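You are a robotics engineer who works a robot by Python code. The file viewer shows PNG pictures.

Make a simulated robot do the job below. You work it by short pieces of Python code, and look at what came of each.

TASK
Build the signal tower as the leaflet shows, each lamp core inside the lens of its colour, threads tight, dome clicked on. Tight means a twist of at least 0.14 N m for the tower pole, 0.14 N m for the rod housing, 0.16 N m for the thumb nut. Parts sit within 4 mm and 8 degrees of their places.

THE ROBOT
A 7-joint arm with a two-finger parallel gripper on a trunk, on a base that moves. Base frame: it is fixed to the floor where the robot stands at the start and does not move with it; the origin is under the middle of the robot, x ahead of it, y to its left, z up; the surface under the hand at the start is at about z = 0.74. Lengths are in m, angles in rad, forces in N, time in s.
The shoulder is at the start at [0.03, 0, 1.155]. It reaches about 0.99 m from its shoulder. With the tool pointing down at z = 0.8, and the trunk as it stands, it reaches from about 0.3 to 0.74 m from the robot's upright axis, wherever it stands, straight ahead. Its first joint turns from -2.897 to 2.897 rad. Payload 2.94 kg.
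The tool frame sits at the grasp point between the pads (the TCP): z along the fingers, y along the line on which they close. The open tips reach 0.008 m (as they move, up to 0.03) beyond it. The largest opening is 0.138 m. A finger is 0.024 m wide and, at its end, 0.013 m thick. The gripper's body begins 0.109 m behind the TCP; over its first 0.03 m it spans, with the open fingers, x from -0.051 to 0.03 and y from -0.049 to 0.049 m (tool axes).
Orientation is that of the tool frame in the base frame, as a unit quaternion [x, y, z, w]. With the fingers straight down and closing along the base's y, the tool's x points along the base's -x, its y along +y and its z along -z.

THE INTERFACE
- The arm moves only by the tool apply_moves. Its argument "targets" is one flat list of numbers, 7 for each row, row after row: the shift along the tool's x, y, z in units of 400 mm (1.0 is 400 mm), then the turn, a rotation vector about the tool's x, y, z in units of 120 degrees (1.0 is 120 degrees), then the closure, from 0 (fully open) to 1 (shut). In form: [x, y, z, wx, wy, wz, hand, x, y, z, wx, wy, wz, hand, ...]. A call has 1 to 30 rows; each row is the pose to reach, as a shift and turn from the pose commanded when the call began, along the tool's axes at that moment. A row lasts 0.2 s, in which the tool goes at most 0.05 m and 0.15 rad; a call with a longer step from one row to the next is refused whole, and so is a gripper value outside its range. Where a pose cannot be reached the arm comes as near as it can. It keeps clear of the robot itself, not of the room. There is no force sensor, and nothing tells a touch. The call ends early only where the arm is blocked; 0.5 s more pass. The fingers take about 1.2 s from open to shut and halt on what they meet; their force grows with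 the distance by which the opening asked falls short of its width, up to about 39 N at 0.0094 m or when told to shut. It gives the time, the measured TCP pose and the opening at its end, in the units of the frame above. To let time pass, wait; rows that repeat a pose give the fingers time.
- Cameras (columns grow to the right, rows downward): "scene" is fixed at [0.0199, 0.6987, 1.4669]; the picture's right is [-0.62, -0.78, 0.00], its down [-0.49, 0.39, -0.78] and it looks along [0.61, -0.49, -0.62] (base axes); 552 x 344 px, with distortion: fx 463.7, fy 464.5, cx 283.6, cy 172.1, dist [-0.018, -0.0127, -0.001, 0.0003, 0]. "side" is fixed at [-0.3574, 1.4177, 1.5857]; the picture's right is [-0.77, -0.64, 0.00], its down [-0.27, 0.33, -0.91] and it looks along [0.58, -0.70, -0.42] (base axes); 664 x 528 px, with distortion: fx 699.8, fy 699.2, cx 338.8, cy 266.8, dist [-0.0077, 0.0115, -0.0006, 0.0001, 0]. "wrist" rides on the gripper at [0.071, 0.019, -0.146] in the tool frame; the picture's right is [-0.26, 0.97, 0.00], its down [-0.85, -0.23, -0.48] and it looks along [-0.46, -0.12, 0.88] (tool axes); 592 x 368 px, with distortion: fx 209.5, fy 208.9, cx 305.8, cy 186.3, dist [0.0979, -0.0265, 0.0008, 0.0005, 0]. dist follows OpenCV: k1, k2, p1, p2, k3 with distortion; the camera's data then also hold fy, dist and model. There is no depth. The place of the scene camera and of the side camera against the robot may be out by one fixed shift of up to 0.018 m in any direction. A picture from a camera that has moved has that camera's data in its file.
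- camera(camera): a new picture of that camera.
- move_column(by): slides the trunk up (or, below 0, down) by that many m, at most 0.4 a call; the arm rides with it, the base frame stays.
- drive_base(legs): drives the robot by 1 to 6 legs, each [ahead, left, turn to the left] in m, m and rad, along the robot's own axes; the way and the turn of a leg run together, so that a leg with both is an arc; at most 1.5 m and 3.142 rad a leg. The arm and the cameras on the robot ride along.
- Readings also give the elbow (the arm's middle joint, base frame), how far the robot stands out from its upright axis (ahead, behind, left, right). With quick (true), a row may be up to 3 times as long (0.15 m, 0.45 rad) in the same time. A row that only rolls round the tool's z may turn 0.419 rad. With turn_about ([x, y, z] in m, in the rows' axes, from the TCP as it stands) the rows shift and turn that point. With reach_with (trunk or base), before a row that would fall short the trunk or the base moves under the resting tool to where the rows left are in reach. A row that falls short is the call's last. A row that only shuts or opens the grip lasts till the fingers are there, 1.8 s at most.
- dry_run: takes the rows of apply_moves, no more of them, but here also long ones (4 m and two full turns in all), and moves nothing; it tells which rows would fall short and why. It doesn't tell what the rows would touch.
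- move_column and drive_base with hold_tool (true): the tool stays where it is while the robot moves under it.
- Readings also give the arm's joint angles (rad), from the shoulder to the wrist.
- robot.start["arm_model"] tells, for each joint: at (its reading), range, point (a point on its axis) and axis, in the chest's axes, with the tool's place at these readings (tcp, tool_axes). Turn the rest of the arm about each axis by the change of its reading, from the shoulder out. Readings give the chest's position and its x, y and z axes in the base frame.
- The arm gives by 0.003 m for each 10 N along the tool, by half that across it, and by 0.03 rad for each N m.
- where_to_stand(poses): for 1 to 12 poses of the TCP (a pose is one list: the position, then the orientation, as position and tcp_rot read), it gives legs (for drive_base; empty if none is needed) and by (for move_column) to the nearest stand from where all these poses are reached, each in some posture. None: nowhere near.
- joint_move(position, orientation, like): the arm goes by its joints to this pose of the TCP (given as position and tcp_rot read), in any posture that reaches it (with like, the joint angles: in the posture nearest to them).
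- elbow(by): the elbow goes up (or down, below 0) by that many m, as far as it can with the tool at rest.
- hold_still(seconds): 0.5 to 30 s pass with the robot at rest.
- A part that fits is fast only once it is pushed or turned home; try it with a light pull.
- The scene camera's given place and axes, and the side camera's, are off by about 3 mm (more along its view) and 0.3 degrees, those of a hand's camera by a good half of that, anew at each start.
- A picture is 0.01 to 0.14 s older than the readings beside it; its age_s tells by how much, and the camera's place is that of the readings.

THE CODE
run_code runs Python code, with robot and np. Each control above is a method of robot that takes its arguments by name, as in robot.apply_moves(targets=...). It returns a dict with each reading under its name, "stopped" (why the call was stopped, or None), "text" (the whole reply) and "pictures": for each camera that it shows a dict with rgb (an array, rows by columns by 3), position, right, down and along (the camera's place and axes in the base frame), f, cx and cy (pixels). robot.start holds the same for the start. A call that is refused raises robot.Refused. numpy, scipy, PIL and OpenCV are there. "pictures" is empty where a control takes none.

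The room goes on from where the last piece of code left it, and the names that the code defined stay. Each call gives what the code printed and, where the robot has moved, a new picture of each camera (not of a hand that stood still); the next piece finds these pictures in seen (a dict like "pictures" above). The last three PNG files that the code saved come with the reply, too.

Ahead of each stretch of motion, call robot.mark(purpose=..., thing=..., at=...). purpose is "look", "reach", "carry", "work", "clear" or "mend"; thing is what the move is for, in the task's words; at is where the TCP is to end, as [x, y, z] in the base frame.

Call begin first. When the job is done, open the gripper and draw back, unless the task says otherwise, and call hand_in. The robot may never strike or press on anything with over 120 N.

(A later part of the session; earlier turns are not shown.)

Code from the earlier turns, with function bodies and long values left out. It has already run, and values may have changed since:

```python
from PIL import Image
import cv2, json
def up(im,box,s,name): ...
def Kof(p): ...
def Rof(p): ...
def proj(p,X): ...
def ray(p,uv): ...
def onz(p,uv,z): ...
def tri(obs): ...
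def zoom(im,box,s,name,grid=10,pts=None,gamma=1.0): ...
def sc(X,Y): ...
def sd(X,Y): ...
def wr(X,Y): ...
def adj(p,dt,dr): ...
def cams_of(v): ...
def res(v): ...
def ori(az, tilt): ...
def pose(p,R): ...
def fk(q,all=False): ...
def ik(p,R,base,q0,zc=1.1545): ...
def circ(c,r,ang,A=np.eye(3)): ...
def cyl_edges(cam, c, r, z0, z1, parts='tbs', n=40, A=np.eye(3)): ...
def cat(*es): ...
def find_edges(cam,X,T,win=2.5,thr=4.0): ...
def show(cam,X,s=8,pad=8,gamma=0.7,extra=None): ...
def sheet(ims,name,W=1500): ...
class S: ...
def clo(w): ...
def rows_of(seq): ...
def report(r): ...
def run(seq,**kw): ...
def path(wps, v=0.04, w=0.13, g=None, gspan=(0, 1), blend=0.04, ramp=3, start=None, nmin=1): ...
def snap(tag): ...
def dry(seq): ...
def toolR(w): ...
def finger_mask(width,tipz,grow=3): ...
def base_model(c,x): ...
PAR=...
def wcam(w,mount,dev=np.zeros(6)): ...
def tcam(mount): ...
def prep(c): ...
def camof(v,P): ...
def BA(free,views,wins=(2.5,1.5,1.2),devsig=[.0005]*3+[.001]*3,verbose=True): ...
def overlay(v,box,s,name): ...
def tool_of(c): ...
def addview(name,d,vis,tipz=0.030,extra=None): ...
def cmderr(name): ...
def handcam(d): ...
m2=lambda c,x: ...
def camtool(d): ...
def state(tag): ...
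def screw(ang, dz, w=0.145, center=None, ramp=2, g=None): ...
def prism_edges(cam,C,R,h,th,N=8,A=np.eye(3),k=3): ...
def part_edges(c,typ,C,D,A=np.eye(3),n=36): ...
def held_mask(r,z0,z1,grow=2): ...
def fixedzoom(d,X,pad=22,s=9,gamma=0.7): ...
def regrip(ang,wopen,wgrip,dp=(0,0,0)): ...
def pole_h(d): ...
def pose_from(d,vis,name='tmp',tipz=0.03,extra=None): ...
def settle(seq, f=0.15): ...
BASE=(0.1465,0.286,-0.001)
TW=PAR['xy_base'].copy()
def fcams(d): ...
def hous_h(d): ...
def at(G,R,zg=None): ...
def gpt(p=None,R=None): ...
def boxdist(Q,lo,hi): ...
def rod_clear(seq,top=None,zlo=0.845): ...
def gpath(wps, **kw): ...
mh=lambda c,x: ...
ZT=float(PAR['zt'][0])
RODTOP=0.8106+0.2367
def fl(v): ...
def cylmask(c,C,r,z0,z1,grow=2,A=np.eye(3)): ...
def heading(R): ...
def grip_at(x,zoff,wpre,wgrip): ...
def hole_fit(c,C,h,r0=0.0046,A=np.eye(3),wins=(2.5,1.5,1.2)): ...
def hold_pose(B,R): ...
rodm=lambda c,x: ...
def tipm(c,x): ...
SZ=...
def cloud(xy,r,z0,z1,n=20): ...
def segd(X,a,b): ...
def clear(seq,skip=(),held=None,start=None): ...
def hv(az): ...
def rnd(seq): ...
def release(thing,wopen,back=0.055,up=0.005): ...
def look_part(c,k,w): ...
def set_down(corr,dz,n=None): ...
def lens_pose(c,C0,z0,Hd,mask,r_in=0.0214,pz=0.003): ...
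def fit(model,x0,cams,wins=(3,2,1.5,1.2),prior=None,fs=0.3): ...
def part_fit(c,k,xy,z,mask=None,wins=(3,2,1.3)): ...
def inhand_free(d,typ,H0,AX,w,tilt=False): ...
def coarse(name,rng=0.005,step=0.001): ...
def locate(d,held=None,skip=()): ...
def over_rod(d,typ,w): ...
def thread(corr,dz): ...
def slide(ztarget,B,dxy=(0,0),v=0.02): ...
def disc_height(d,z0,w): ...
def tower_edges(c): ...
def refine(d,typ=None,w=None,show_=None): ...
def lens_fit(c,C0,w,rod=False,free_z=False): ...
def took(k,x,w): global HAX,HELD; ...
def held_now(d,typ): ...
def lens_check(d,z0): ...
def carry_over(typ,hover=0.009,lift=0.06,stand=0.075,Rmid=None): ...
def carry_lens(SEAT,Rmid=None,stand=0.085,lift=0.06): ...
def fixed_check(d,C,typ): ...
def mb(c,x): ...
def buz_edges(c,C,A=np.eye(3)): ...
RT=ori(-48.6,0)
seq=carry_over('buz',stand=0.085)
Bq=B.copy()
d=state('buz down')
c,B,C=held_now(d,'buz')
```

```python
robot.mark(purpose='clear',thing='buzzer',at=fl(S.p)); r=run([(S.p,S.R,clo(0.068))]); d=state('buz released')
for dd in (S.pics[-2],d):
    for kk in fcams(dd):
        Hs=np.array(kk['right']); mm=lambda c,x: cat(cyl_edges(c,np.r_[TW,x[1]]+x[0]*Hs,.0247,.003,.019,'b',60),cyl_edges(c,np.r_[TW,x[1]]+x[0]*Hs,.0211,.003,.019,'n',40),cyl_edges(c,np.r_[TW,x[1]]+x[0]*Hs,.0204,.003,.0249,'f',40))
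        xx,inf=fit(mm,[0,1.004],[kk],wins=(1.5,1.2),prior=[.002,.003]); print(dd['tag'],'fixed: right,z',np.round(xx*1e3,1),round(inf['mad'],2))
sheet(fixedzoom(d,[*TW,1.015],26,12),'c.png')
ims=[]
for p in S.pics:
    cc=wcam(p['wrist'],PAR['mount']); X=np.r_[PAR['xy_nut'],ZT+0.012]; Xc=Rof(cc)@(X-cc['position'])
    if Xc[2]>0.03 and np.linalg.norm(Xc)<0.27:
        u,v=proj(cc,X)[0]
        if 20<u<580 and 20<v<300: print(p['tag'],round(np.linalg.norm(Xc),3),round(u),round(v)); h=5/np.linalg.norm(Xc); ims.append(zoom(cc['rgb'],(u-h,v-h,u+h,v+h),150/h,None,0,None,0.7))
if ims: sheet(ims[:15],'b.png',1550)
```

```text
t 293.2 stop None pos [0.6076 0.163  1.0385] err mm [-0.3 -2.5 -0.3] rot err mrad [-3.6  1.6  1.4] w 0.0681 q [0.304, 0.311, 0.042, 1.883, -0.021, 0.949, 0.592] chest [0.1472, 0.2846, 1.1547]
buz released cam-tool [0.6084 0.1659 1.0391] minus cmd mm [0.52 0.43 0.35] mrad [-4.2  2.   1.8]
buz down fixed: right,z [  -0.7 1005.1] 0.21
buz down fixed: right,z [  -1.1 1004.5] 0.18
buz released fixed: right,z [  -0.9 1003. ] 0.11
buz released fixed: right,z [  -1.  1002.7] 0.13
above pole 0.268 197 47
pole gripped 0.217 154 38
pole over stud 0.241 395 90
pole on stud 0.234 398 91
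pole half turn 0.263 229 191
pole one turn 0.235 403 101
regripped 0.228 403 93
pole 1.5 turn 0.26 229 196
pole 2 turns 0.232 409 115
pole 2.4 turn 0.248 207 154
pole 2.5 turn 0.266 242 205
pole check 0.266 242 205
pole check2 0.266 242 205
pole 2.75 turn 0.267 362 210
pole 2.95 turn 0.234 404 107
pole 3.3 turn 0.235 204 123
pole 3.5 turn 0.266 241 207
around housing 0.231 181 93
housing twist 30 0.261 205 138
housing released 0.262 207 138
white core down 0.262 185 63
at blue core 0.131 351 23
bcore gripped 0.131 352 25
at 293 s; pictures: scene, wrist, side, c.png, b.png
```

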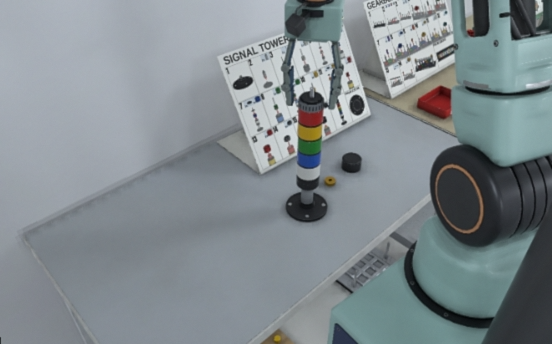

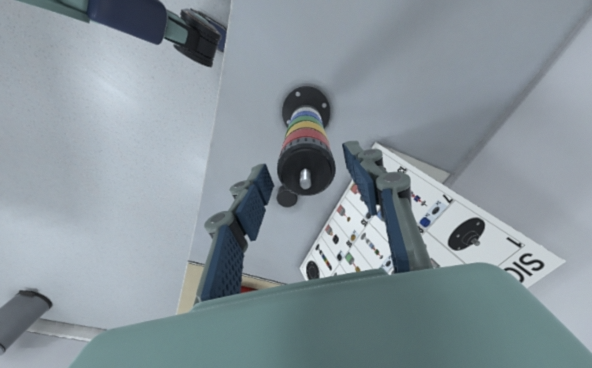

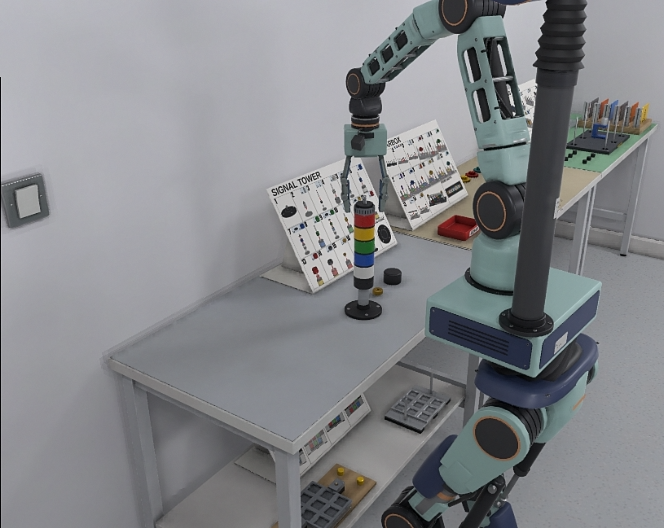

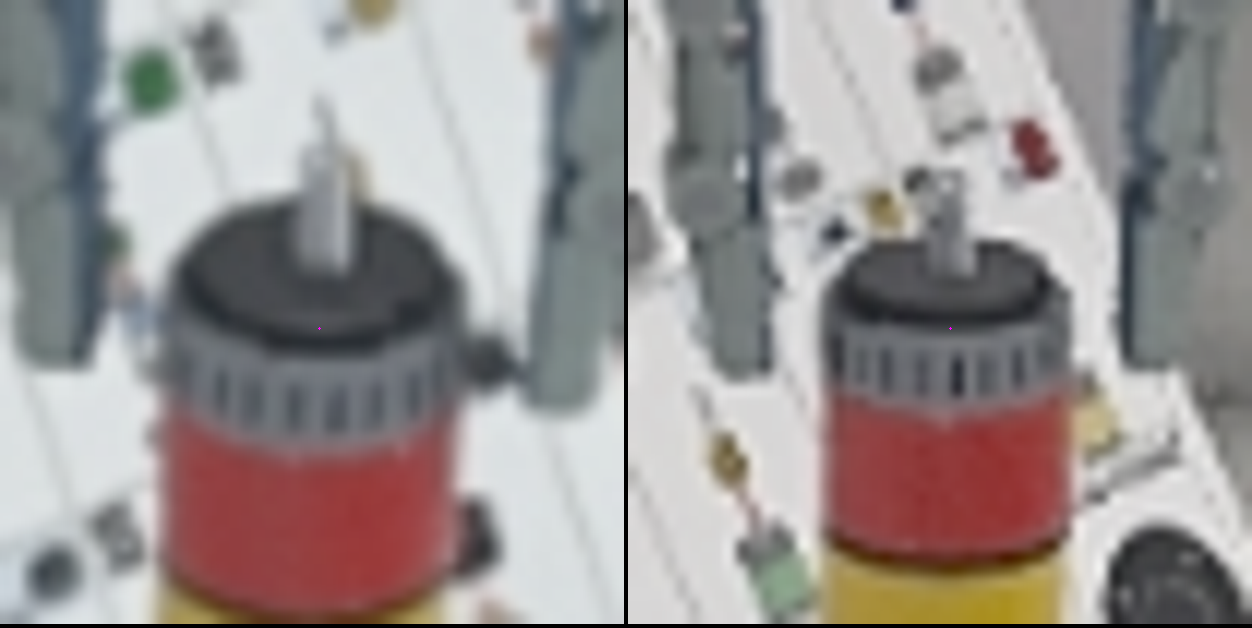

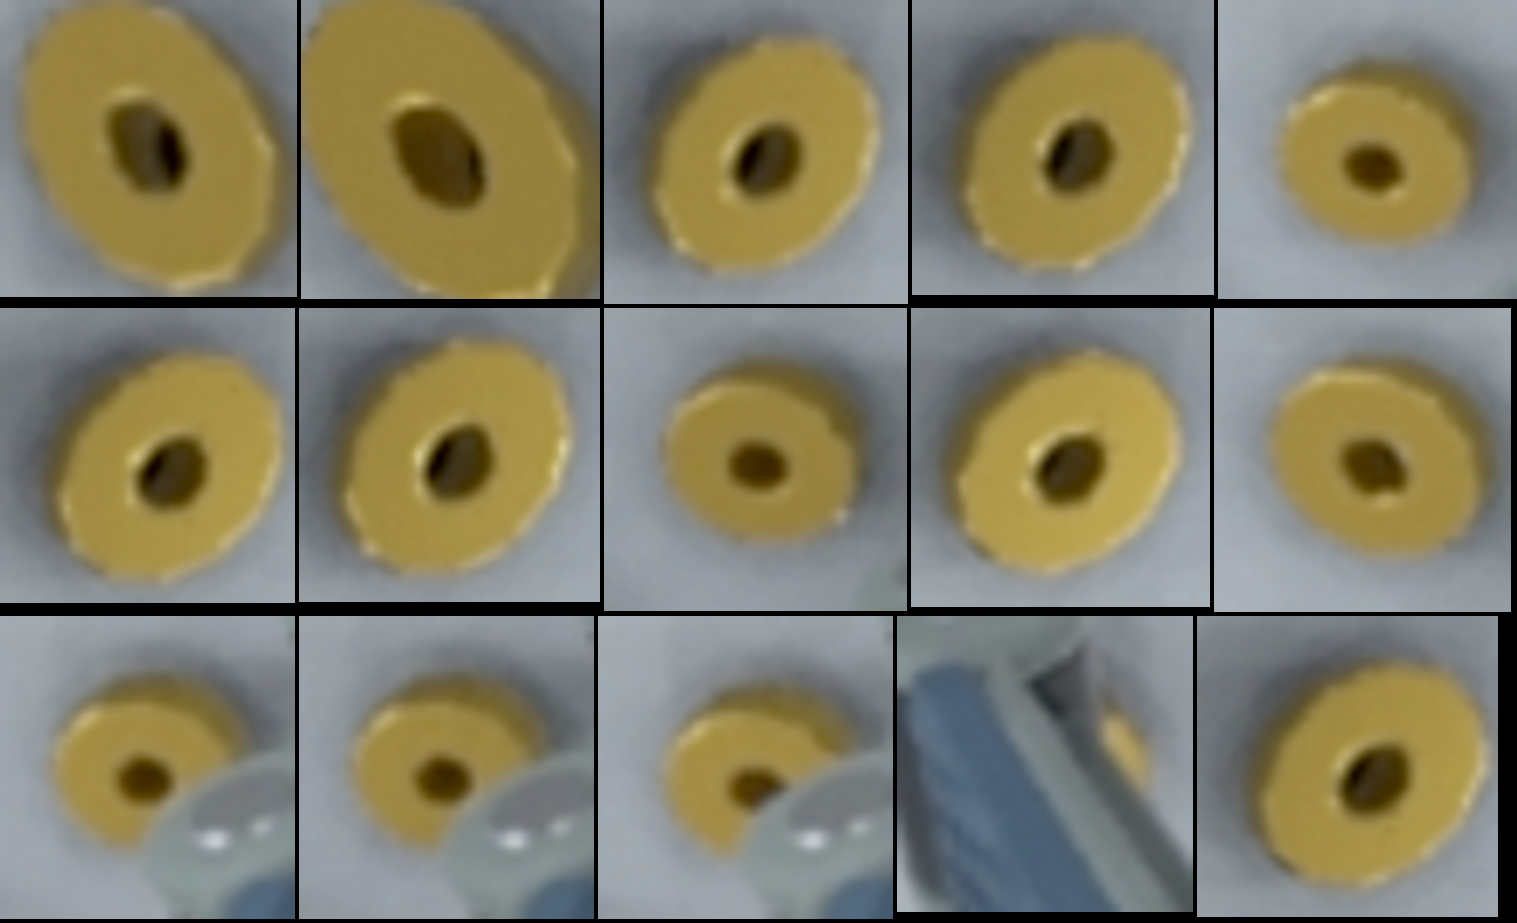

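```python
S.top=1.028; RINGS=[0.8403,0.8706,0.8746,0.9042,0.9083,0.9383,0.9423,0.9723,0.9763,1.0061]; TOPF=(0.0204,1.0279)
ims=[]
for t in ['at blue core','pole gripped','above pole','regripped','around housing']:
    p=[q for q in S.pics if q['tag']==t][0]; cc=wcam(p['wrist'],PAR['mount'])
    gx,gy=np.meshgrid(np.linspace(-.02,.02,320),np.linspace(.02,-.02,320))
    uv=proj(cc,np.c_[PAR['xy_nut'][0]+gx.ravel(),PAR['xy_nut'][1]+gy.ravel(),np.full(gx.size,ZT+0.0138)]).astype(np.float32)
    im=cv2.remap(cc['rgb'],uv[:,0].reshape(320,320),uv[:,1].reshape(320,320),cv2.INTER_CUBIC); ims.append(Image.fromarray(im))
    y=(im[...,0].astype(float)-im[...,2]); m=y>45
    hole=(im[...,0]<95)&(np.hypot(gx,gy)<0.008); cy,cx=np.argwhere(hole).mean(0)
    th=np.radians(np.arange(0,360,2.)); rr=np.arange(80,130,.25)
    from scipy.ndimage import map_coordinates
    Y=map_coordinates(im[...,0].astype(float)-im[...,2]*0.6,[cy-np.outer(np.sin(th),rr),cx+np.outer(np.cos(th),rr)],order=1)
    gr=-np.gradient(cv2.GaussianBlur(Y,(0,0),3),axis=1); re=rr[gr.argmax(1)]/8
    A=np.c_[np.ones_like(th),np.cos(th),np.sin(th),np.cos(2*th),np.sin(2*th),np.cos(3*th),np.sin(3*th)]; res=np.clip(re-A@np.linalg.lstsq(A,re,rcond=None)[0],-.35,.35)
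    out=[]
    for n in (8,10,12,14,16):
        z=(res*np.exp(1j*n*th)).mean()*2; out.append((n,round(abs(z),3),round(np.degrees(np.angle(z))/n%(360/n),1)))
    print(t,round(re.mean(),2),out)
sheet(ims,'a.png',1700)
k='nut'; f=heading(S.R)[0]; g0=gpt(S.p,S.R); u=PAR['xy_nut']-TW; print(np.linalg.norm(u),np.degrees(np.arctan2(u[1],u[0]))); u=np.r_[u/np.linalg.norm(u),0]
for az in (15.5,10,20):
    R=ori(az,0); G=np.r_[PAR['xy_nut']+[0.001,0.001],ZT+0.0185]
    seq=settle(gpath([(g0+0.05*f+[0,0,0.012],S.R),(np.r_[G[:2],0.985]+0.028*u,ori(az-25,0)),(np.r_[G[:2],0.88]+0.02*u,R),(G+[0,0,0.055]+0.003*u,R),(G,R)],v=0.04,w=0.14,g=clo(0.044),gspan=(0.2,0.6),blend=0.03),0.1)
    print(az); clear(seq[2:],skip=[k],start=seq[1]); clear(seq[:2],skip=[k]); dry(seq)
```

```text
at blue core 13.38 [(8, np.float64(0.036), np.float64(8.4)), (10, np.float64(0.025), np.float64(21.3)), (12, np.float64(0.022), np.float64(0.4)), (14, np.float64(0.025), np.float64(19.1)), (16, np.float64(0.014), np.float64(16.9))]
pole gripped 13.61 [(8, np.float64(0.052), np.float64(27.5)), (10, np.float64(0.037), np.float64(2.0)), (12, np.float64(0.074), np.float64(27.3)), (14, np.float64(0.011), np.float64(9.7)), (16, np.float64(0.01), np.float64(21.6))]
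above pole 13.62 [(8, np.float64(0.013), np.float64(5.2)), (10, np.float64(0.03), np.float64(4.1)), (12, np.float64(0.125), np.float64(28.2)), (14, np.float64(0.033), np.float64(19.5)), (16, np.float64(0.028), np.float64(15.0))]
regripped 13.54 [(8, np.float64(0.072), np.float64(44.2)), (10, np.float64(0.043), np.float64(7.9)), (12, np.float64(0.099), np.float64(28.1)), (14, np.float64(0.016), np.float64(15.3)), (16, np.float64(0.011), np.float64(15.6))]
around housing 13.7 [(8, np.float64(0.066), np.float64(4.7)), (10, np.float64(0.027), np.float64(28.2)), (12, np.float64(0.108), np.float64(25.4)), (14, np.float64(0.062), np.float64(20.1)), (16, np.float64(0.016), np.float64(12.9))]
0.10224029638526287 -74.45678651989147
15.5
rows 14 clear mm: [('rod', 'fore', np.float64(9.7), 14.0), ('parts', 'fing', np.float64(15.6), 14.0), ('tower', 'fing', np.float64(17.1), 0.0), ('tower', 'wrist', np.float64(18.6), 14.0), ('tower', 'body', np.float64(21.6), 14.0)]
rows 2 clear mm: [('tower', 'fing', np.float64(7.9), 0.7), ('rod', 'fing', np.float64(29.0), 0.7)]
every row is in reach
10
rows 13 clear mm: [('rod', 'fore', np.float64(9.7), 13.0), ('parts', 'fing', np.float64(15.4), 13.0), ('tower', 'fing', np.float64(17.5), 0.0), ('tower', 'wrist', np.float64(18.6), 13.0), ('tower', 'body', np.float64(21.2), 13.0)]
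rows 2 clear mm: [('tower', 'fing', np.float64(7.9), 0.7), ('rod', 'fing', np.float64(29.0), 1.0)]
every row is in reach
20
rows 14 clear mm: [('rod', 'fore', np.float64(9.7), 14.0), ('parts', 'fing', np.float64(15.4), 14.0), ('tower', 'fing', np.float64(17.9), 0.0), ('tower', 'wrist', np.float64(18.6), 14.0), ('tower', 'body', np.float64(21.3), 14.0)]
rows 2 clear mm: [('tower', 'fing', np.float64(7.9), 0.7), ('rod', 'fing', np.float64(29.0), 1.0)]
every row is in reach
at 293 s; pictures: scene, wrist, side, a.png
```

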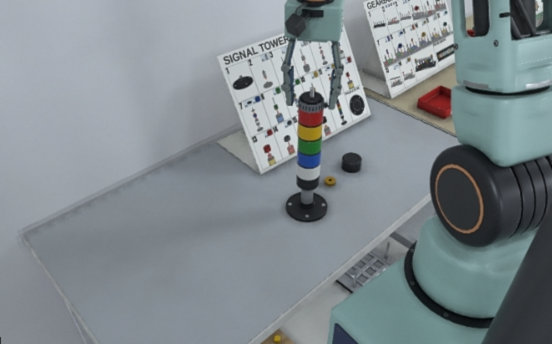

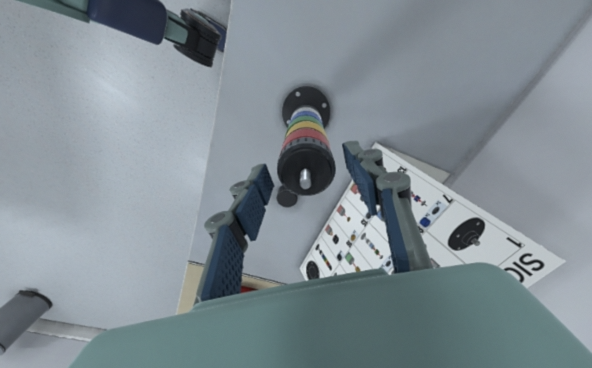

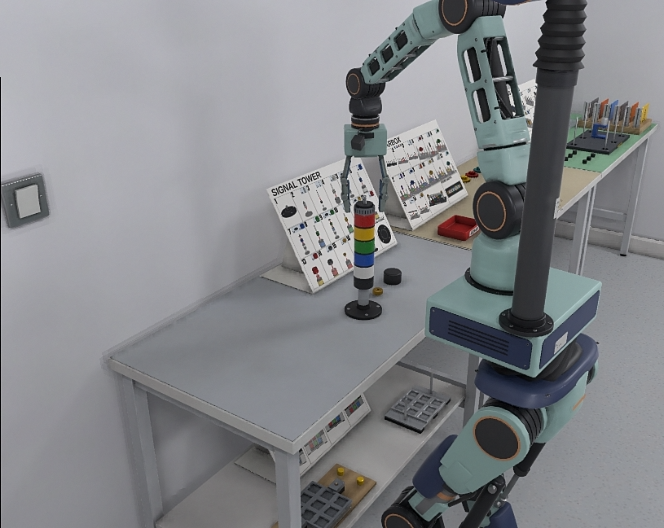

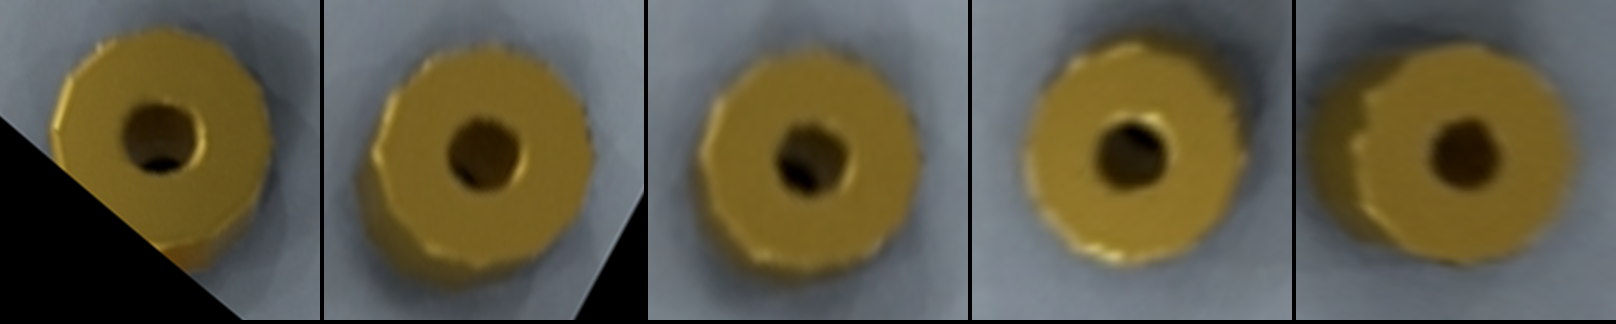

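```python
ims=[]
for t in ['d2 gripped','buz gripped','ylens gripped']:
    p=[q for q in S.pics if q['tag']==t][0]; pt,Rt=camtool(p); wr=pt+Rt.apply([0,0,-.272]); el=np.array(p['r']['elbow']) if 'elbow' in p['r'] else None
    if el is None: print(list(p['r'])); break
    e=(el-wr)/np.linalg.norm(el-wr); n=np.array([-(wr-el)[1],(wr-el)[0],0]); sh=np.array([*BASE[:2],1.1545]); n=np.cross([0,0,1],wr-sh); n/=np.linalg.norm(n)
    th=np.linspace(0,2*np.pi,40); a=np.cross(n,[0,0,1.]); 
    X=[wr+s*0.045*n+0.04*(np.outer(np.cos(th),a)+np.outer(np.sin(th),[0,0,1])) for s in(-1,1)]
    b=np.cross(n,e)
    X+=[wr+e*l+0.045*(np.outer(np.cos(th),n)+np.outer(np.sin(th),b)) for l in(0.09,0.18)]
    X+=[pt+Rt.apply(np.c_[0.045*np.cos(th),0.045*np.sin(th),np.full(40,-0.2)])]
    X+=[pt+Rt.apply(np.array([(x,y,z) for x in(-.051,.03) for y in(-.049,.049) for z in np.linspace(-.109,-.17,8)]))]
    X=np.vstack(X)
    for kk in fcams(p): ims.append(show(kk,X,4,12,0.7))
sheet(ims,'a.png',1700)
```

```text
at 293 s; pictures: a.png
```

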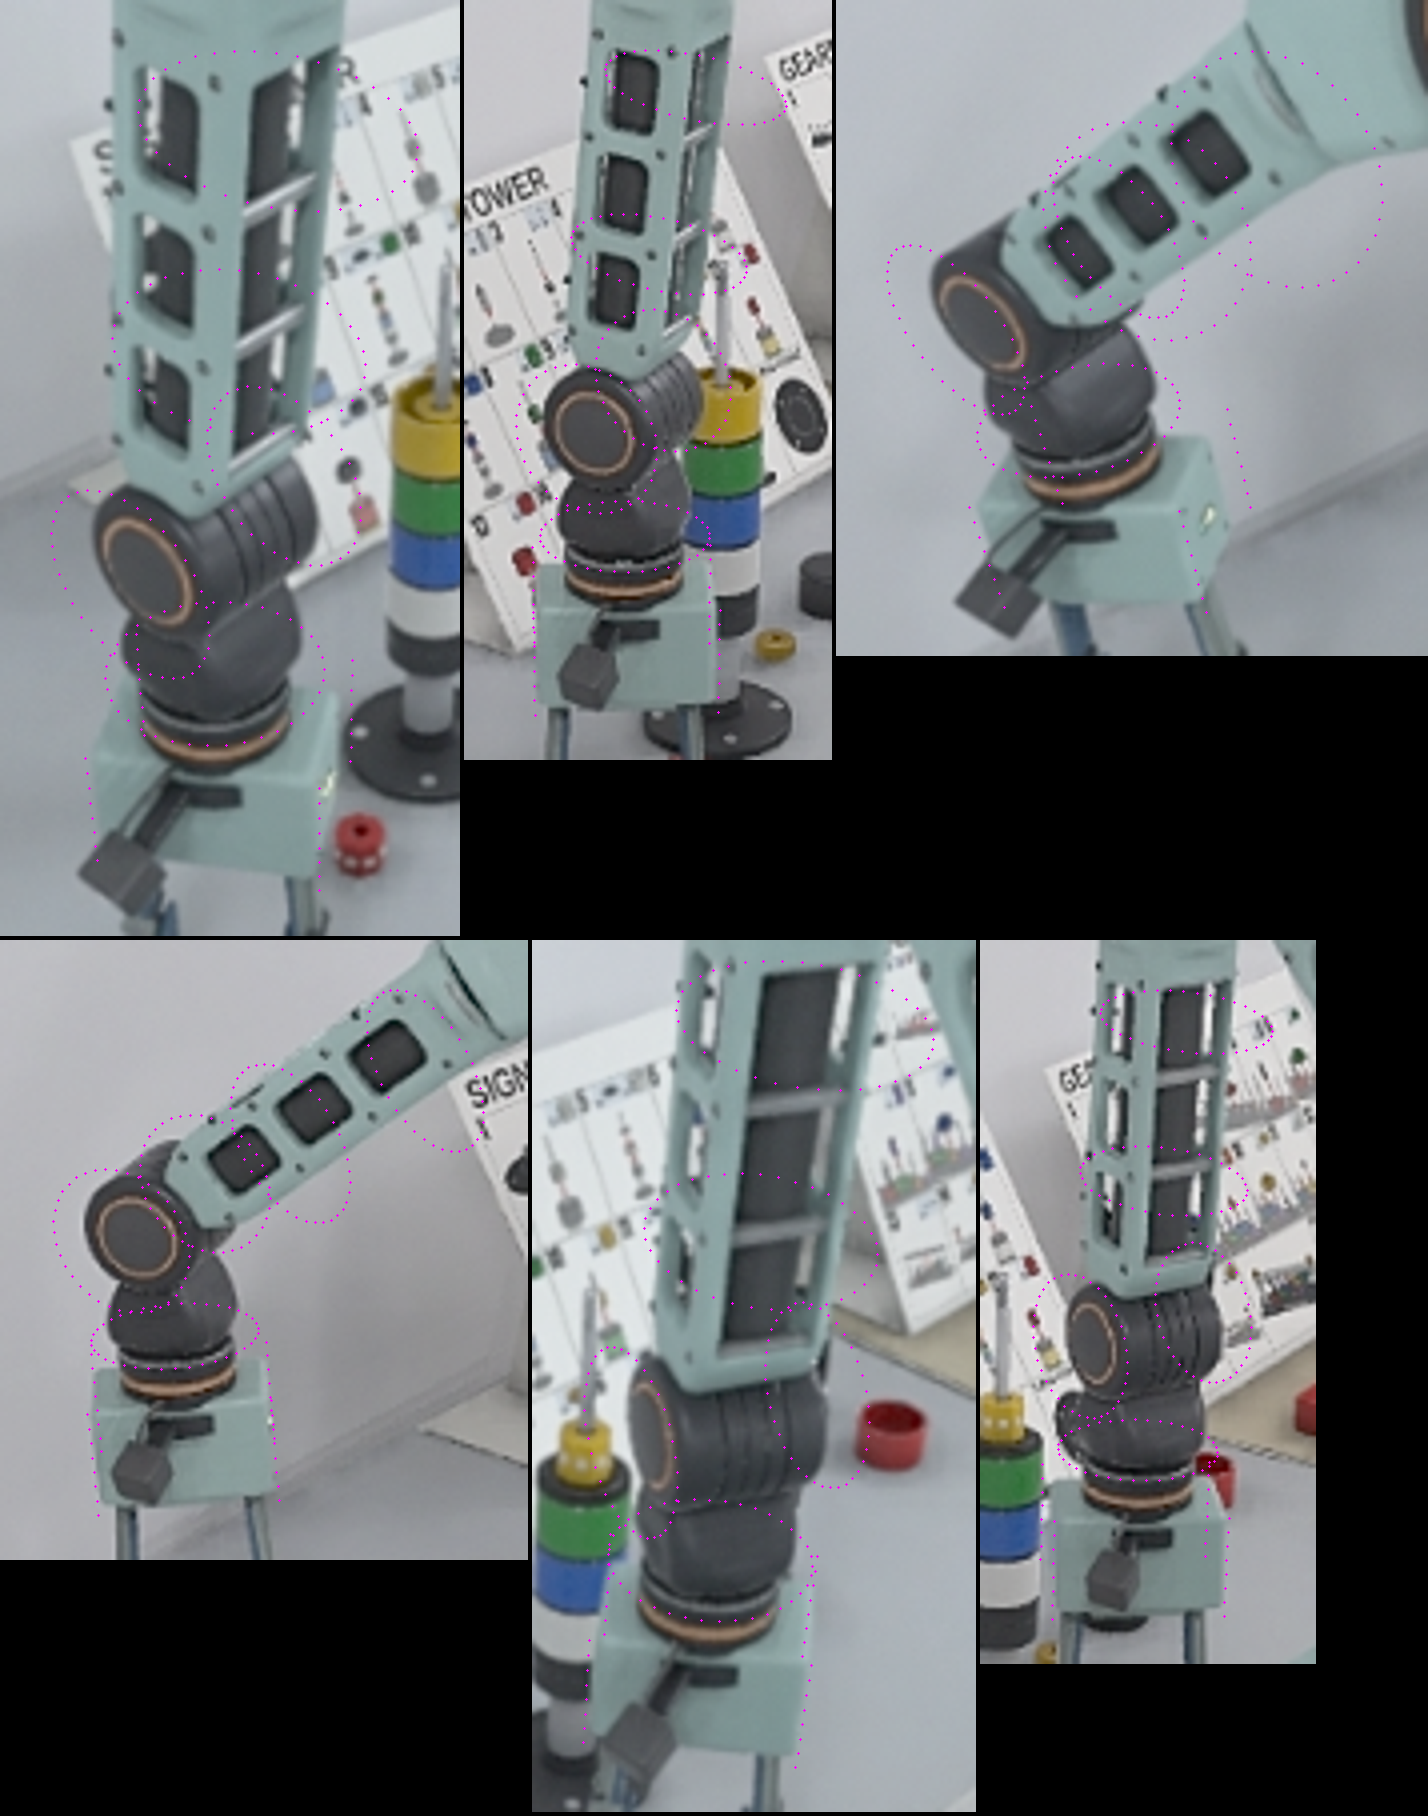

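```python
az=12.7; R=ori(az,0); G=np.r_[PAR['xy_nut']+[0.0005,0.001],ZT+0.0185]
seq=settle(gpath([(g0+0.055*f+[0,0,0.014],S.R),(np.r_[G[:2],0.985]+0.028*u,ori(az-25,0)),(np.r_[G[:2],0.88]+0.018*u,R),(G+[0,0,0.055]+0.002*u,R),(G,R)],v=0.036,w=0.14,g=clo(0.042),gspan=(0.2,0.6),blend=0.03),0.1)
clear(seq[2:],skip=[k],start=seq[1])
robot.mark(purpose='reach',thing='thumb nut',at=fl(seq[-1][0])); r=run(seq)
d=state(k+' straddled'); c=locate(d,skip=[k]); x=look_part(c,k,0.042)
```

```text
rows 14 clear mm: [('rod', 'fore', np.float64(9.7), 14.0), ('tower', 'fing', np.float64(14.5), 0.0), ('parts', 'fing', np.float64(16.5), 14.0), ('tower', 'wrist', np.float64(18.4), 14.0), ('tower', 'body', np.float64(21.4), 14.0), ('rod', 'fing', np.float64(33.9), 0.0)]
t 296.8 stop None pos [0.633  0.0652 0.7689] err mm [-1.7 -2.2 -2.2] rot err mrad [-4.2  1.5  0.8] w 0.0424 q [0.555, 0.956, 0.148, 1.705, -0.264, 0.501, -0.464] chest [0.1472, 0.2846, 1.155]
nut straddled cam-tool [0.635  0.0666 0.7712] minus cmd mm [ 0.38 -0.84  0.11] mrad [-4.4  4.3  5.2]
edges 110 median px 0.15 w111 tool [0.6341 0.0663 0.7711] minus cmd mm [-0.6  -1.17  0.03] mrad [-3.5  4.7  3.1]
vs map mm [0.2 0.2] 0.15
part - G (fwd,left,up) mm [  0.5   0.3 -18.5]
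at 297 s; pictures: scene, wrist, side, b.png
```

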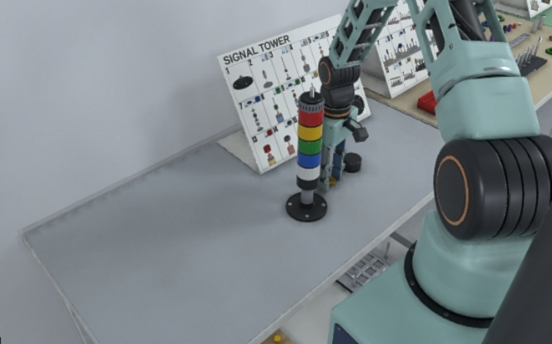

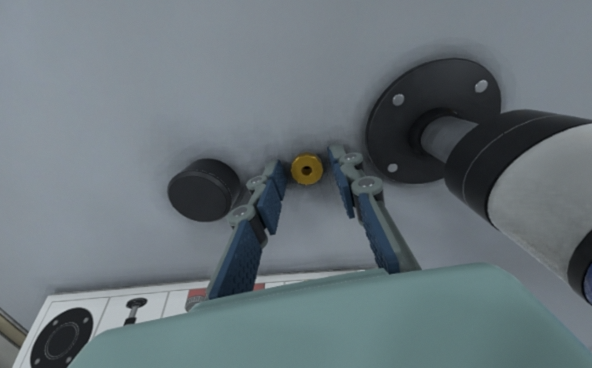

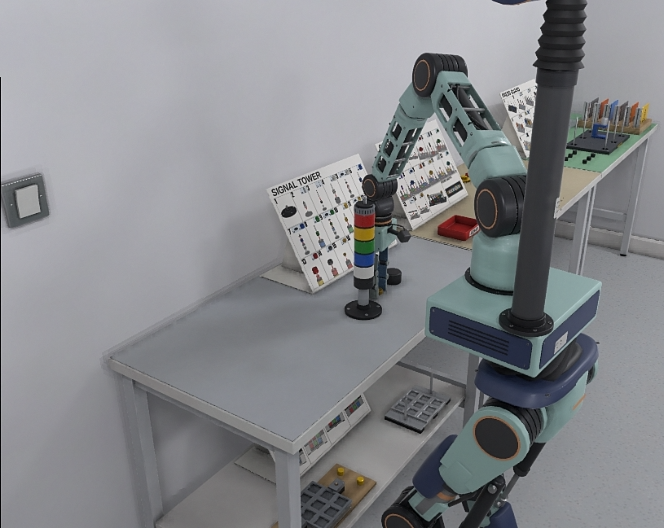

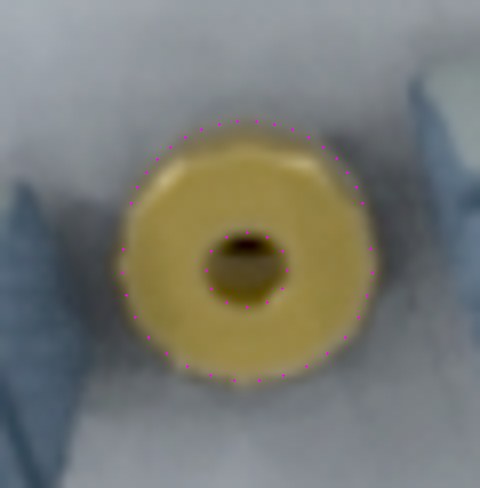

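```python
r=run([(S.p,S.R,clo(0.0205))]); d=took(k,x,0.0265)
RT=ori(160,0); off=np.array([0.0006,0.0010,0]); p=hold_pose([*TW,RODTOP+0.008],RT)+off
seq=settle(path([(S.p+[0,0,0.06]+0.006*u,S.R),(np.r_[S.p[:2],0.96]+0.022*u,ori(65,0)),(np.r_[TW,p[2]+0.018]+0.08*u,ori(120,0)),(p+[0,0,0.016],ori(158,0)),(p,RT)],v=0.04,w=0.143,blend=0.03),0.1)
clear(seq,held=SZ['nut']); dry(seq)
for s in seq: print(np.round(s[0],3),round(np.degrees(np.arctan2(*heading(s[1])[0][[1,0]]))))
print([ (j['range']) for j in robot.start['arm_model']['joints']] if 'joints' in robot.start['arm_model'] else robot.start['arm_model'])
```

```text
t 297.6 stop None pos [0.633  0.0652 0.7689] err mm [-1.7 -2.2 -2.2] rot err mrad [-4.2  1.5  0.8] w 0.0271 q [0.555, 0.956, 0.148, 1.705, -0.264, 0.501, -0.464] chest [0.1472, 0.2846, 1.155]
nut gripped cam-tool [0.6351 0.0666 0.7712] minus cmd mm [ 0.4  -0.86  0.11] mrad [-4.5  4.2  5.2]
edges 141 median px 0.14 w112 tool [0.6341 0.0664 0.7711] minus cmd mm [-0.57 -1.08  0.06] mrad [-3.5  4.6  3.1]
part - G (fwd,left,up) mm [  0.6   0.2 -18.6] r 0.0043 0.08
rows 23 clear mm: [('rod', 'held', np.float64(8.0), 23.0), ('rod', 'fore', np.float64(9.7), 0.0), ('rod', 'fing', np.float64(13.0), 23.0), ('tower', 'wrist', np.float64(18.4), 0.0), ('tower', 'body', np.float64(21.4), 0.0), ('parts', 'fing', np.float64(24.5), 0.0), ('tower', 'held', np.float64(29.0), 23.0), ('tower', 'fing', np.float64(29.9), 23.0)]
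every row is in reach
[0.635 0.066 0.784] 13
[0.636 0.064 0.81 ] 13
[0.637 0.06  0.845] 18
[0.637 0.058 0.864] 26
[0.638 0.055 0.884] 34
[0.639 0.053 0.903] 42
[0.639 0.051 0.923] 50
[0.64  0.048 0.942] 58
[0.64  0.048 0.962] 66
[0.639 0.053 0.983] 74
[0.637 0.059 1.004] 82
[0.635 0.065 1.025] 89
[0.633 0.071 1.046] 97
[0.632 0.077 1.068] 105
[0.63  0.083 1.089] 113
[0.627 0.092 1.104] 121
[0.623 0.106 1.106] 129
[0.619 0.123 1.106] 137
[0.615 0.139 1.106] 145
[0.611 0.155 1.105] 153
[0.608 0.165 1.1  ] 158
[0.608 0.166 1.09 ] 160
[0.608 0.166 1.089] 160
{'at': [0.14608, 0.28135, -0.04171, 2.08148, 0.01641, 0.77894, -0.19792], 'range': [[-2.86234, 2.86234], [-1.46608, 2.05949], [-2.56563, 2.56563], [0.03491, 2.56563], [-2.86234, 2.86234], [-2.00713, 2.00713], [-3.00197, 3.00197]], 'point': [[0.03, 0.0, -0.14], [0.03, 0.0, 0.0], [0.0597, -0.0044, 0.1038], [0.1612, -0.0208, 0.3363], [0.2623, -0.0405, 0.2807], [0.4263, -0.0733, 0.1113], [0.4263, -0.0733, 0.0413]], 'axis': [[0.0, 0.0, -1.0], [0.1456, 0.9893, 0.0], [0.2748, -0.0404, 0.9607], [0.1851, 0.9827, -0.0116], [0.6889, -0.1382, -0.7116], [0.1966, 0.9805, 0.0], [0.0002, -0.0001, -1.0]], 'slides': [False, False, False, False, False, False, False], 'tcp': [0.4263, -0.0734, -0.1607], 'tool_axes': [[-1.0, -0.0001, -0.0002], [-0.0001, 1.0, -0.0001], [0.0002, -0.0001, -1.0]]}
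at 298 s; pictures: scene, wrist, side, b.png
```

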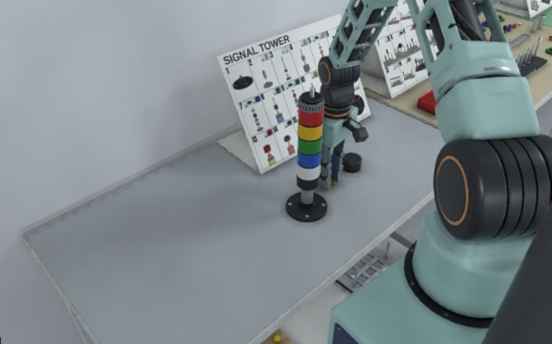

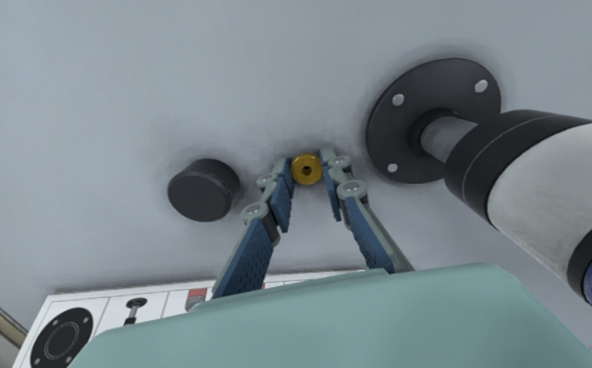

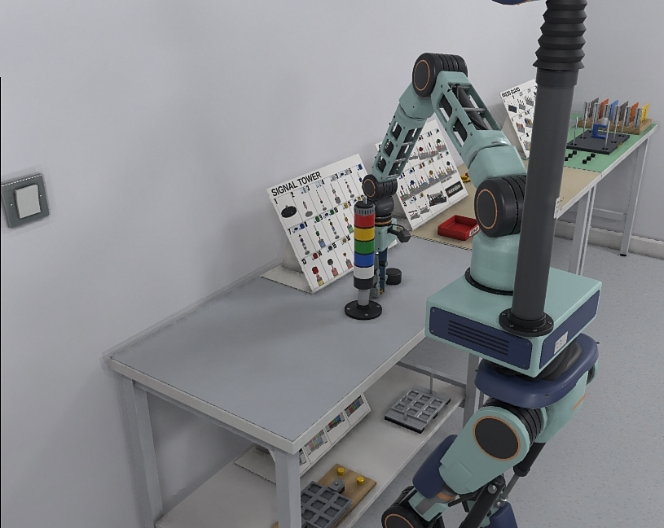

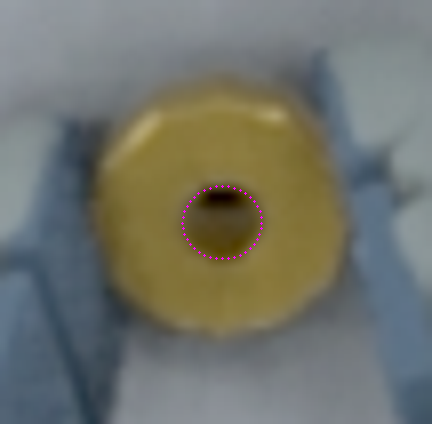

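```python
RT=ori(150,0); p=hold_pose([*TW,RODTOP+0.008],RT)+off
seq=settle(path([(S.p+[0,0,0.06]+0.006*u,S.R),(np.r_[S.p[:2],0.96]+0.022*u,ori(60,0)),(np.r_[TW,p[2]+0.018]+0.08*u,ori(113,0)),(p+[0,0,0.016],ori(148,0)),(p,RT)],v=0.04,w=0.143,blend=0.03),0.1)
clear(seq,held=SZ['nut'])
robot.mark(purpose='carry',thing='thumb nut',at=fl(hold_pose([*TW,RODTOP-0.003],RT)))
r=run(seq); d=state('nut over rod'); c,B,C=held_now(d,'nut'); sheet(fixedzoom(d,[*TW,RODTOP],26,12),'c.png')
X=np.vstack([tower_edges(c)[0],cyl_edges(c,[*TW,0],.004,1.028,RODTOP,'bs',24)[0],part_edges(c,'nut',C,PAR['nut'])[0]]); show(c,X,7,10,0.7).save('a.png')
```

```text
rows 22 clear mm: [('rod', 'held', np.float64(8.0), 22.0), ('rod', 'fore', np.float64(9.7), 0.0), ('rod', 'fing', np.float64(13.0), 22.0), ('tower', 'wrist', np.float64(18.4), 0.0), ('tower', 'body', np.float64(21.4), 0.0), ('parts', 'fing', np.float64(24.5), 0.0), ('tower', 'held', np.float64(29.0), 22.0), ('tower', 'fing', np.float64(29.9), 22.0)]
t 302.4 stop None pos [0.6067 0.1632 1.0877] err mm [-1.4 -2.7 -1.2] rot err mrad [-1.4  2.4 -0.3] w 0.0271 q [1.035, 0.377, 0.946, 1.81, -0.339, 1.129, -2.595] chest [0.1473, 0.2845, 1.1545]
nut over rod cam-tool [0.607  0.1651 1.0895] minus cmd mm [-1.1  -0.72  0.63] mrad [-2.5  2.3 -0.1]
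edges 139 median px 0.17 w113 tool [0.6074 0.1659 1.0898] minus cmd mm [-0.67  0.06  0.97] mrad [-2.2  2.1  0.3]
refined: n 283 med 0.24 w113 tool [0.6071 0.1655 1.0896] minus cmd mm [-1.01 -0.4   0.71] mrad [-1.5  1.3 -0.3]
bottom by grasp [  -0.5    0.5 1056. ] tilt mrad [7.1 1. ]
by picture [  -0.4    0.8 1056. ] 0.0045 0.09
at 302 s; pictures: scene, wrist, side, b.png, c.png, a.png
```

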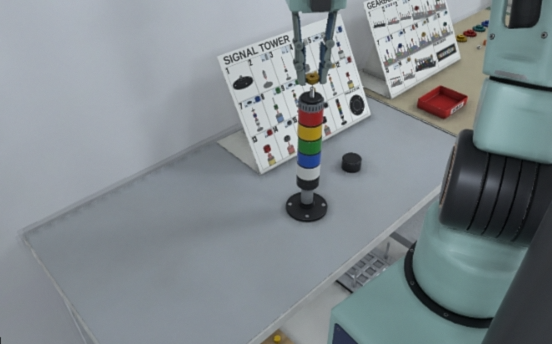

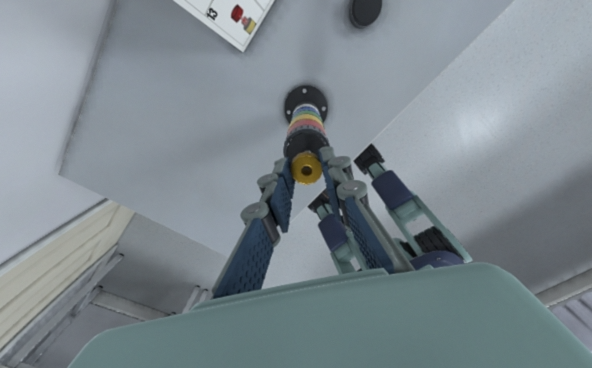

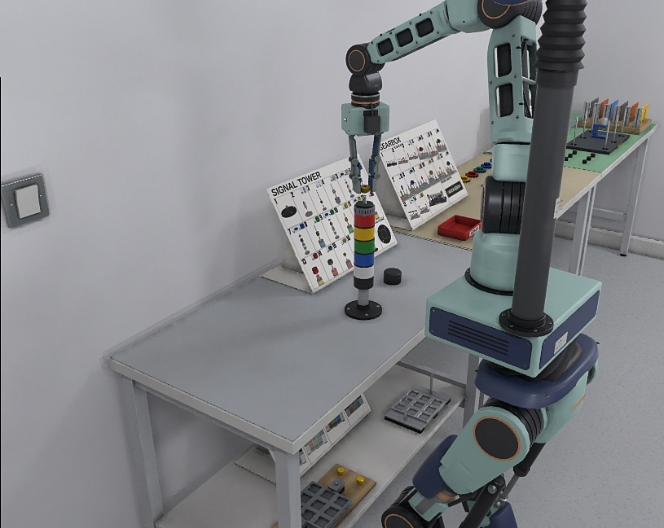

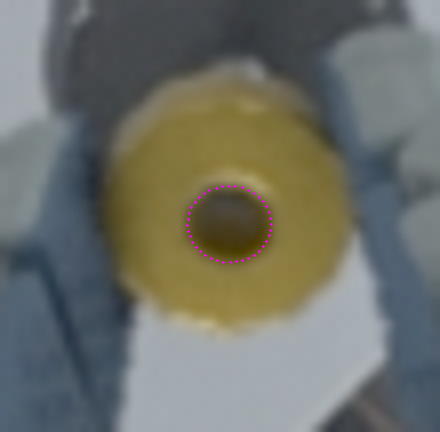

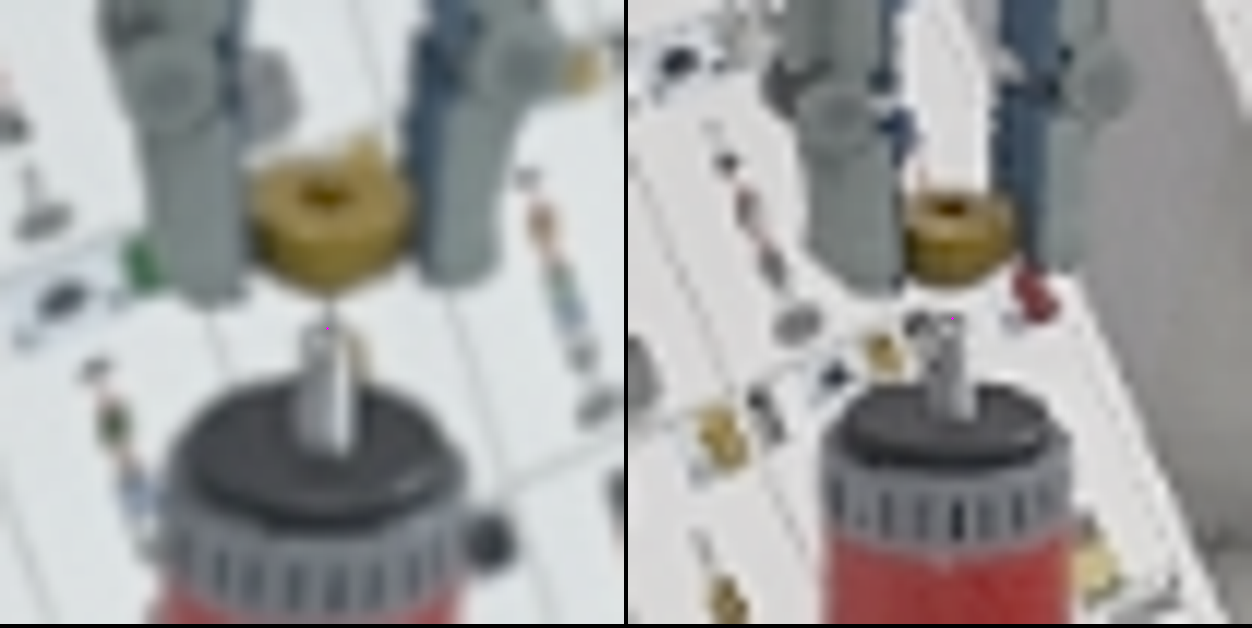

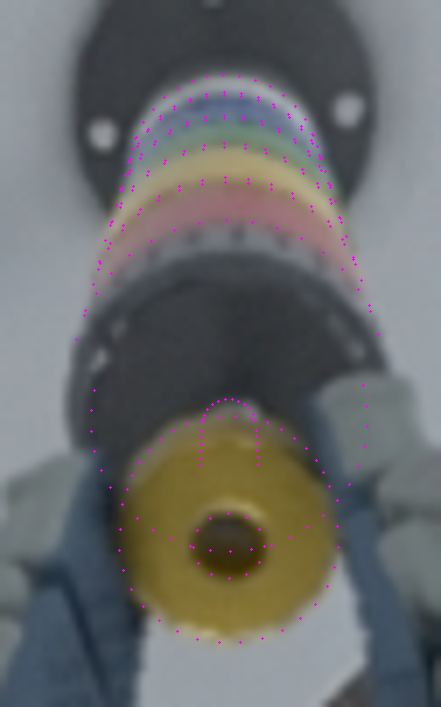

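```python
r=thread([0.0004,-0.0006],-0.0118); d=state('nut on rod'); c,B,C=held_now(d,'nut'); sheet(fixedzoom(d,[*TW,RODTOP],26,12),'c.png')
sheet([zoom(p['wrist']['rgb'],(275,125,340,195),8,None,10,None,0.6) for p in S.pics[-2:]],'b.png',1700)
```

```text
t 303.6 stop None pos [0.607  0.1635 1.0758] err mm [-1.5 -1.8 -1.3] rot err mrad [-3.3  3.  -2.2] w 0.0271 q [1.026, 0.391, 0.934, 1.827, -0.353, 1.101, -2.583] chest [0.1473, 0.2846, 1.1545]
nut on rod cam-tool [0.6072 0.1651 1.0774] minus cmd mm [-1.3  -0.1   0.31] mrad [-2.8  2.  -1.1]
edges 138 median px 0.19 w114 tool [0.6075 0.1655 1.078 ] minus cmd mm [-0.96  0.25  0.9 ] mrad [-2.8  1.8 -0.2]
refined: n 292 med 0.27 w114 tool [0.607  0.1648 1.0781] minus cmd mm [-1.44 -0.46  1.09] mrad [-1.4  0.5 -0.9]
bottom by grasp [  -0.5   -0.1 1044.6] tilt mrad [6.3 0.9]
by picture [  -0.4    0.1 1044.6] 0.0046 0.09
at 304 s; pictures: scene, wrist, side, c.png, b.png
```

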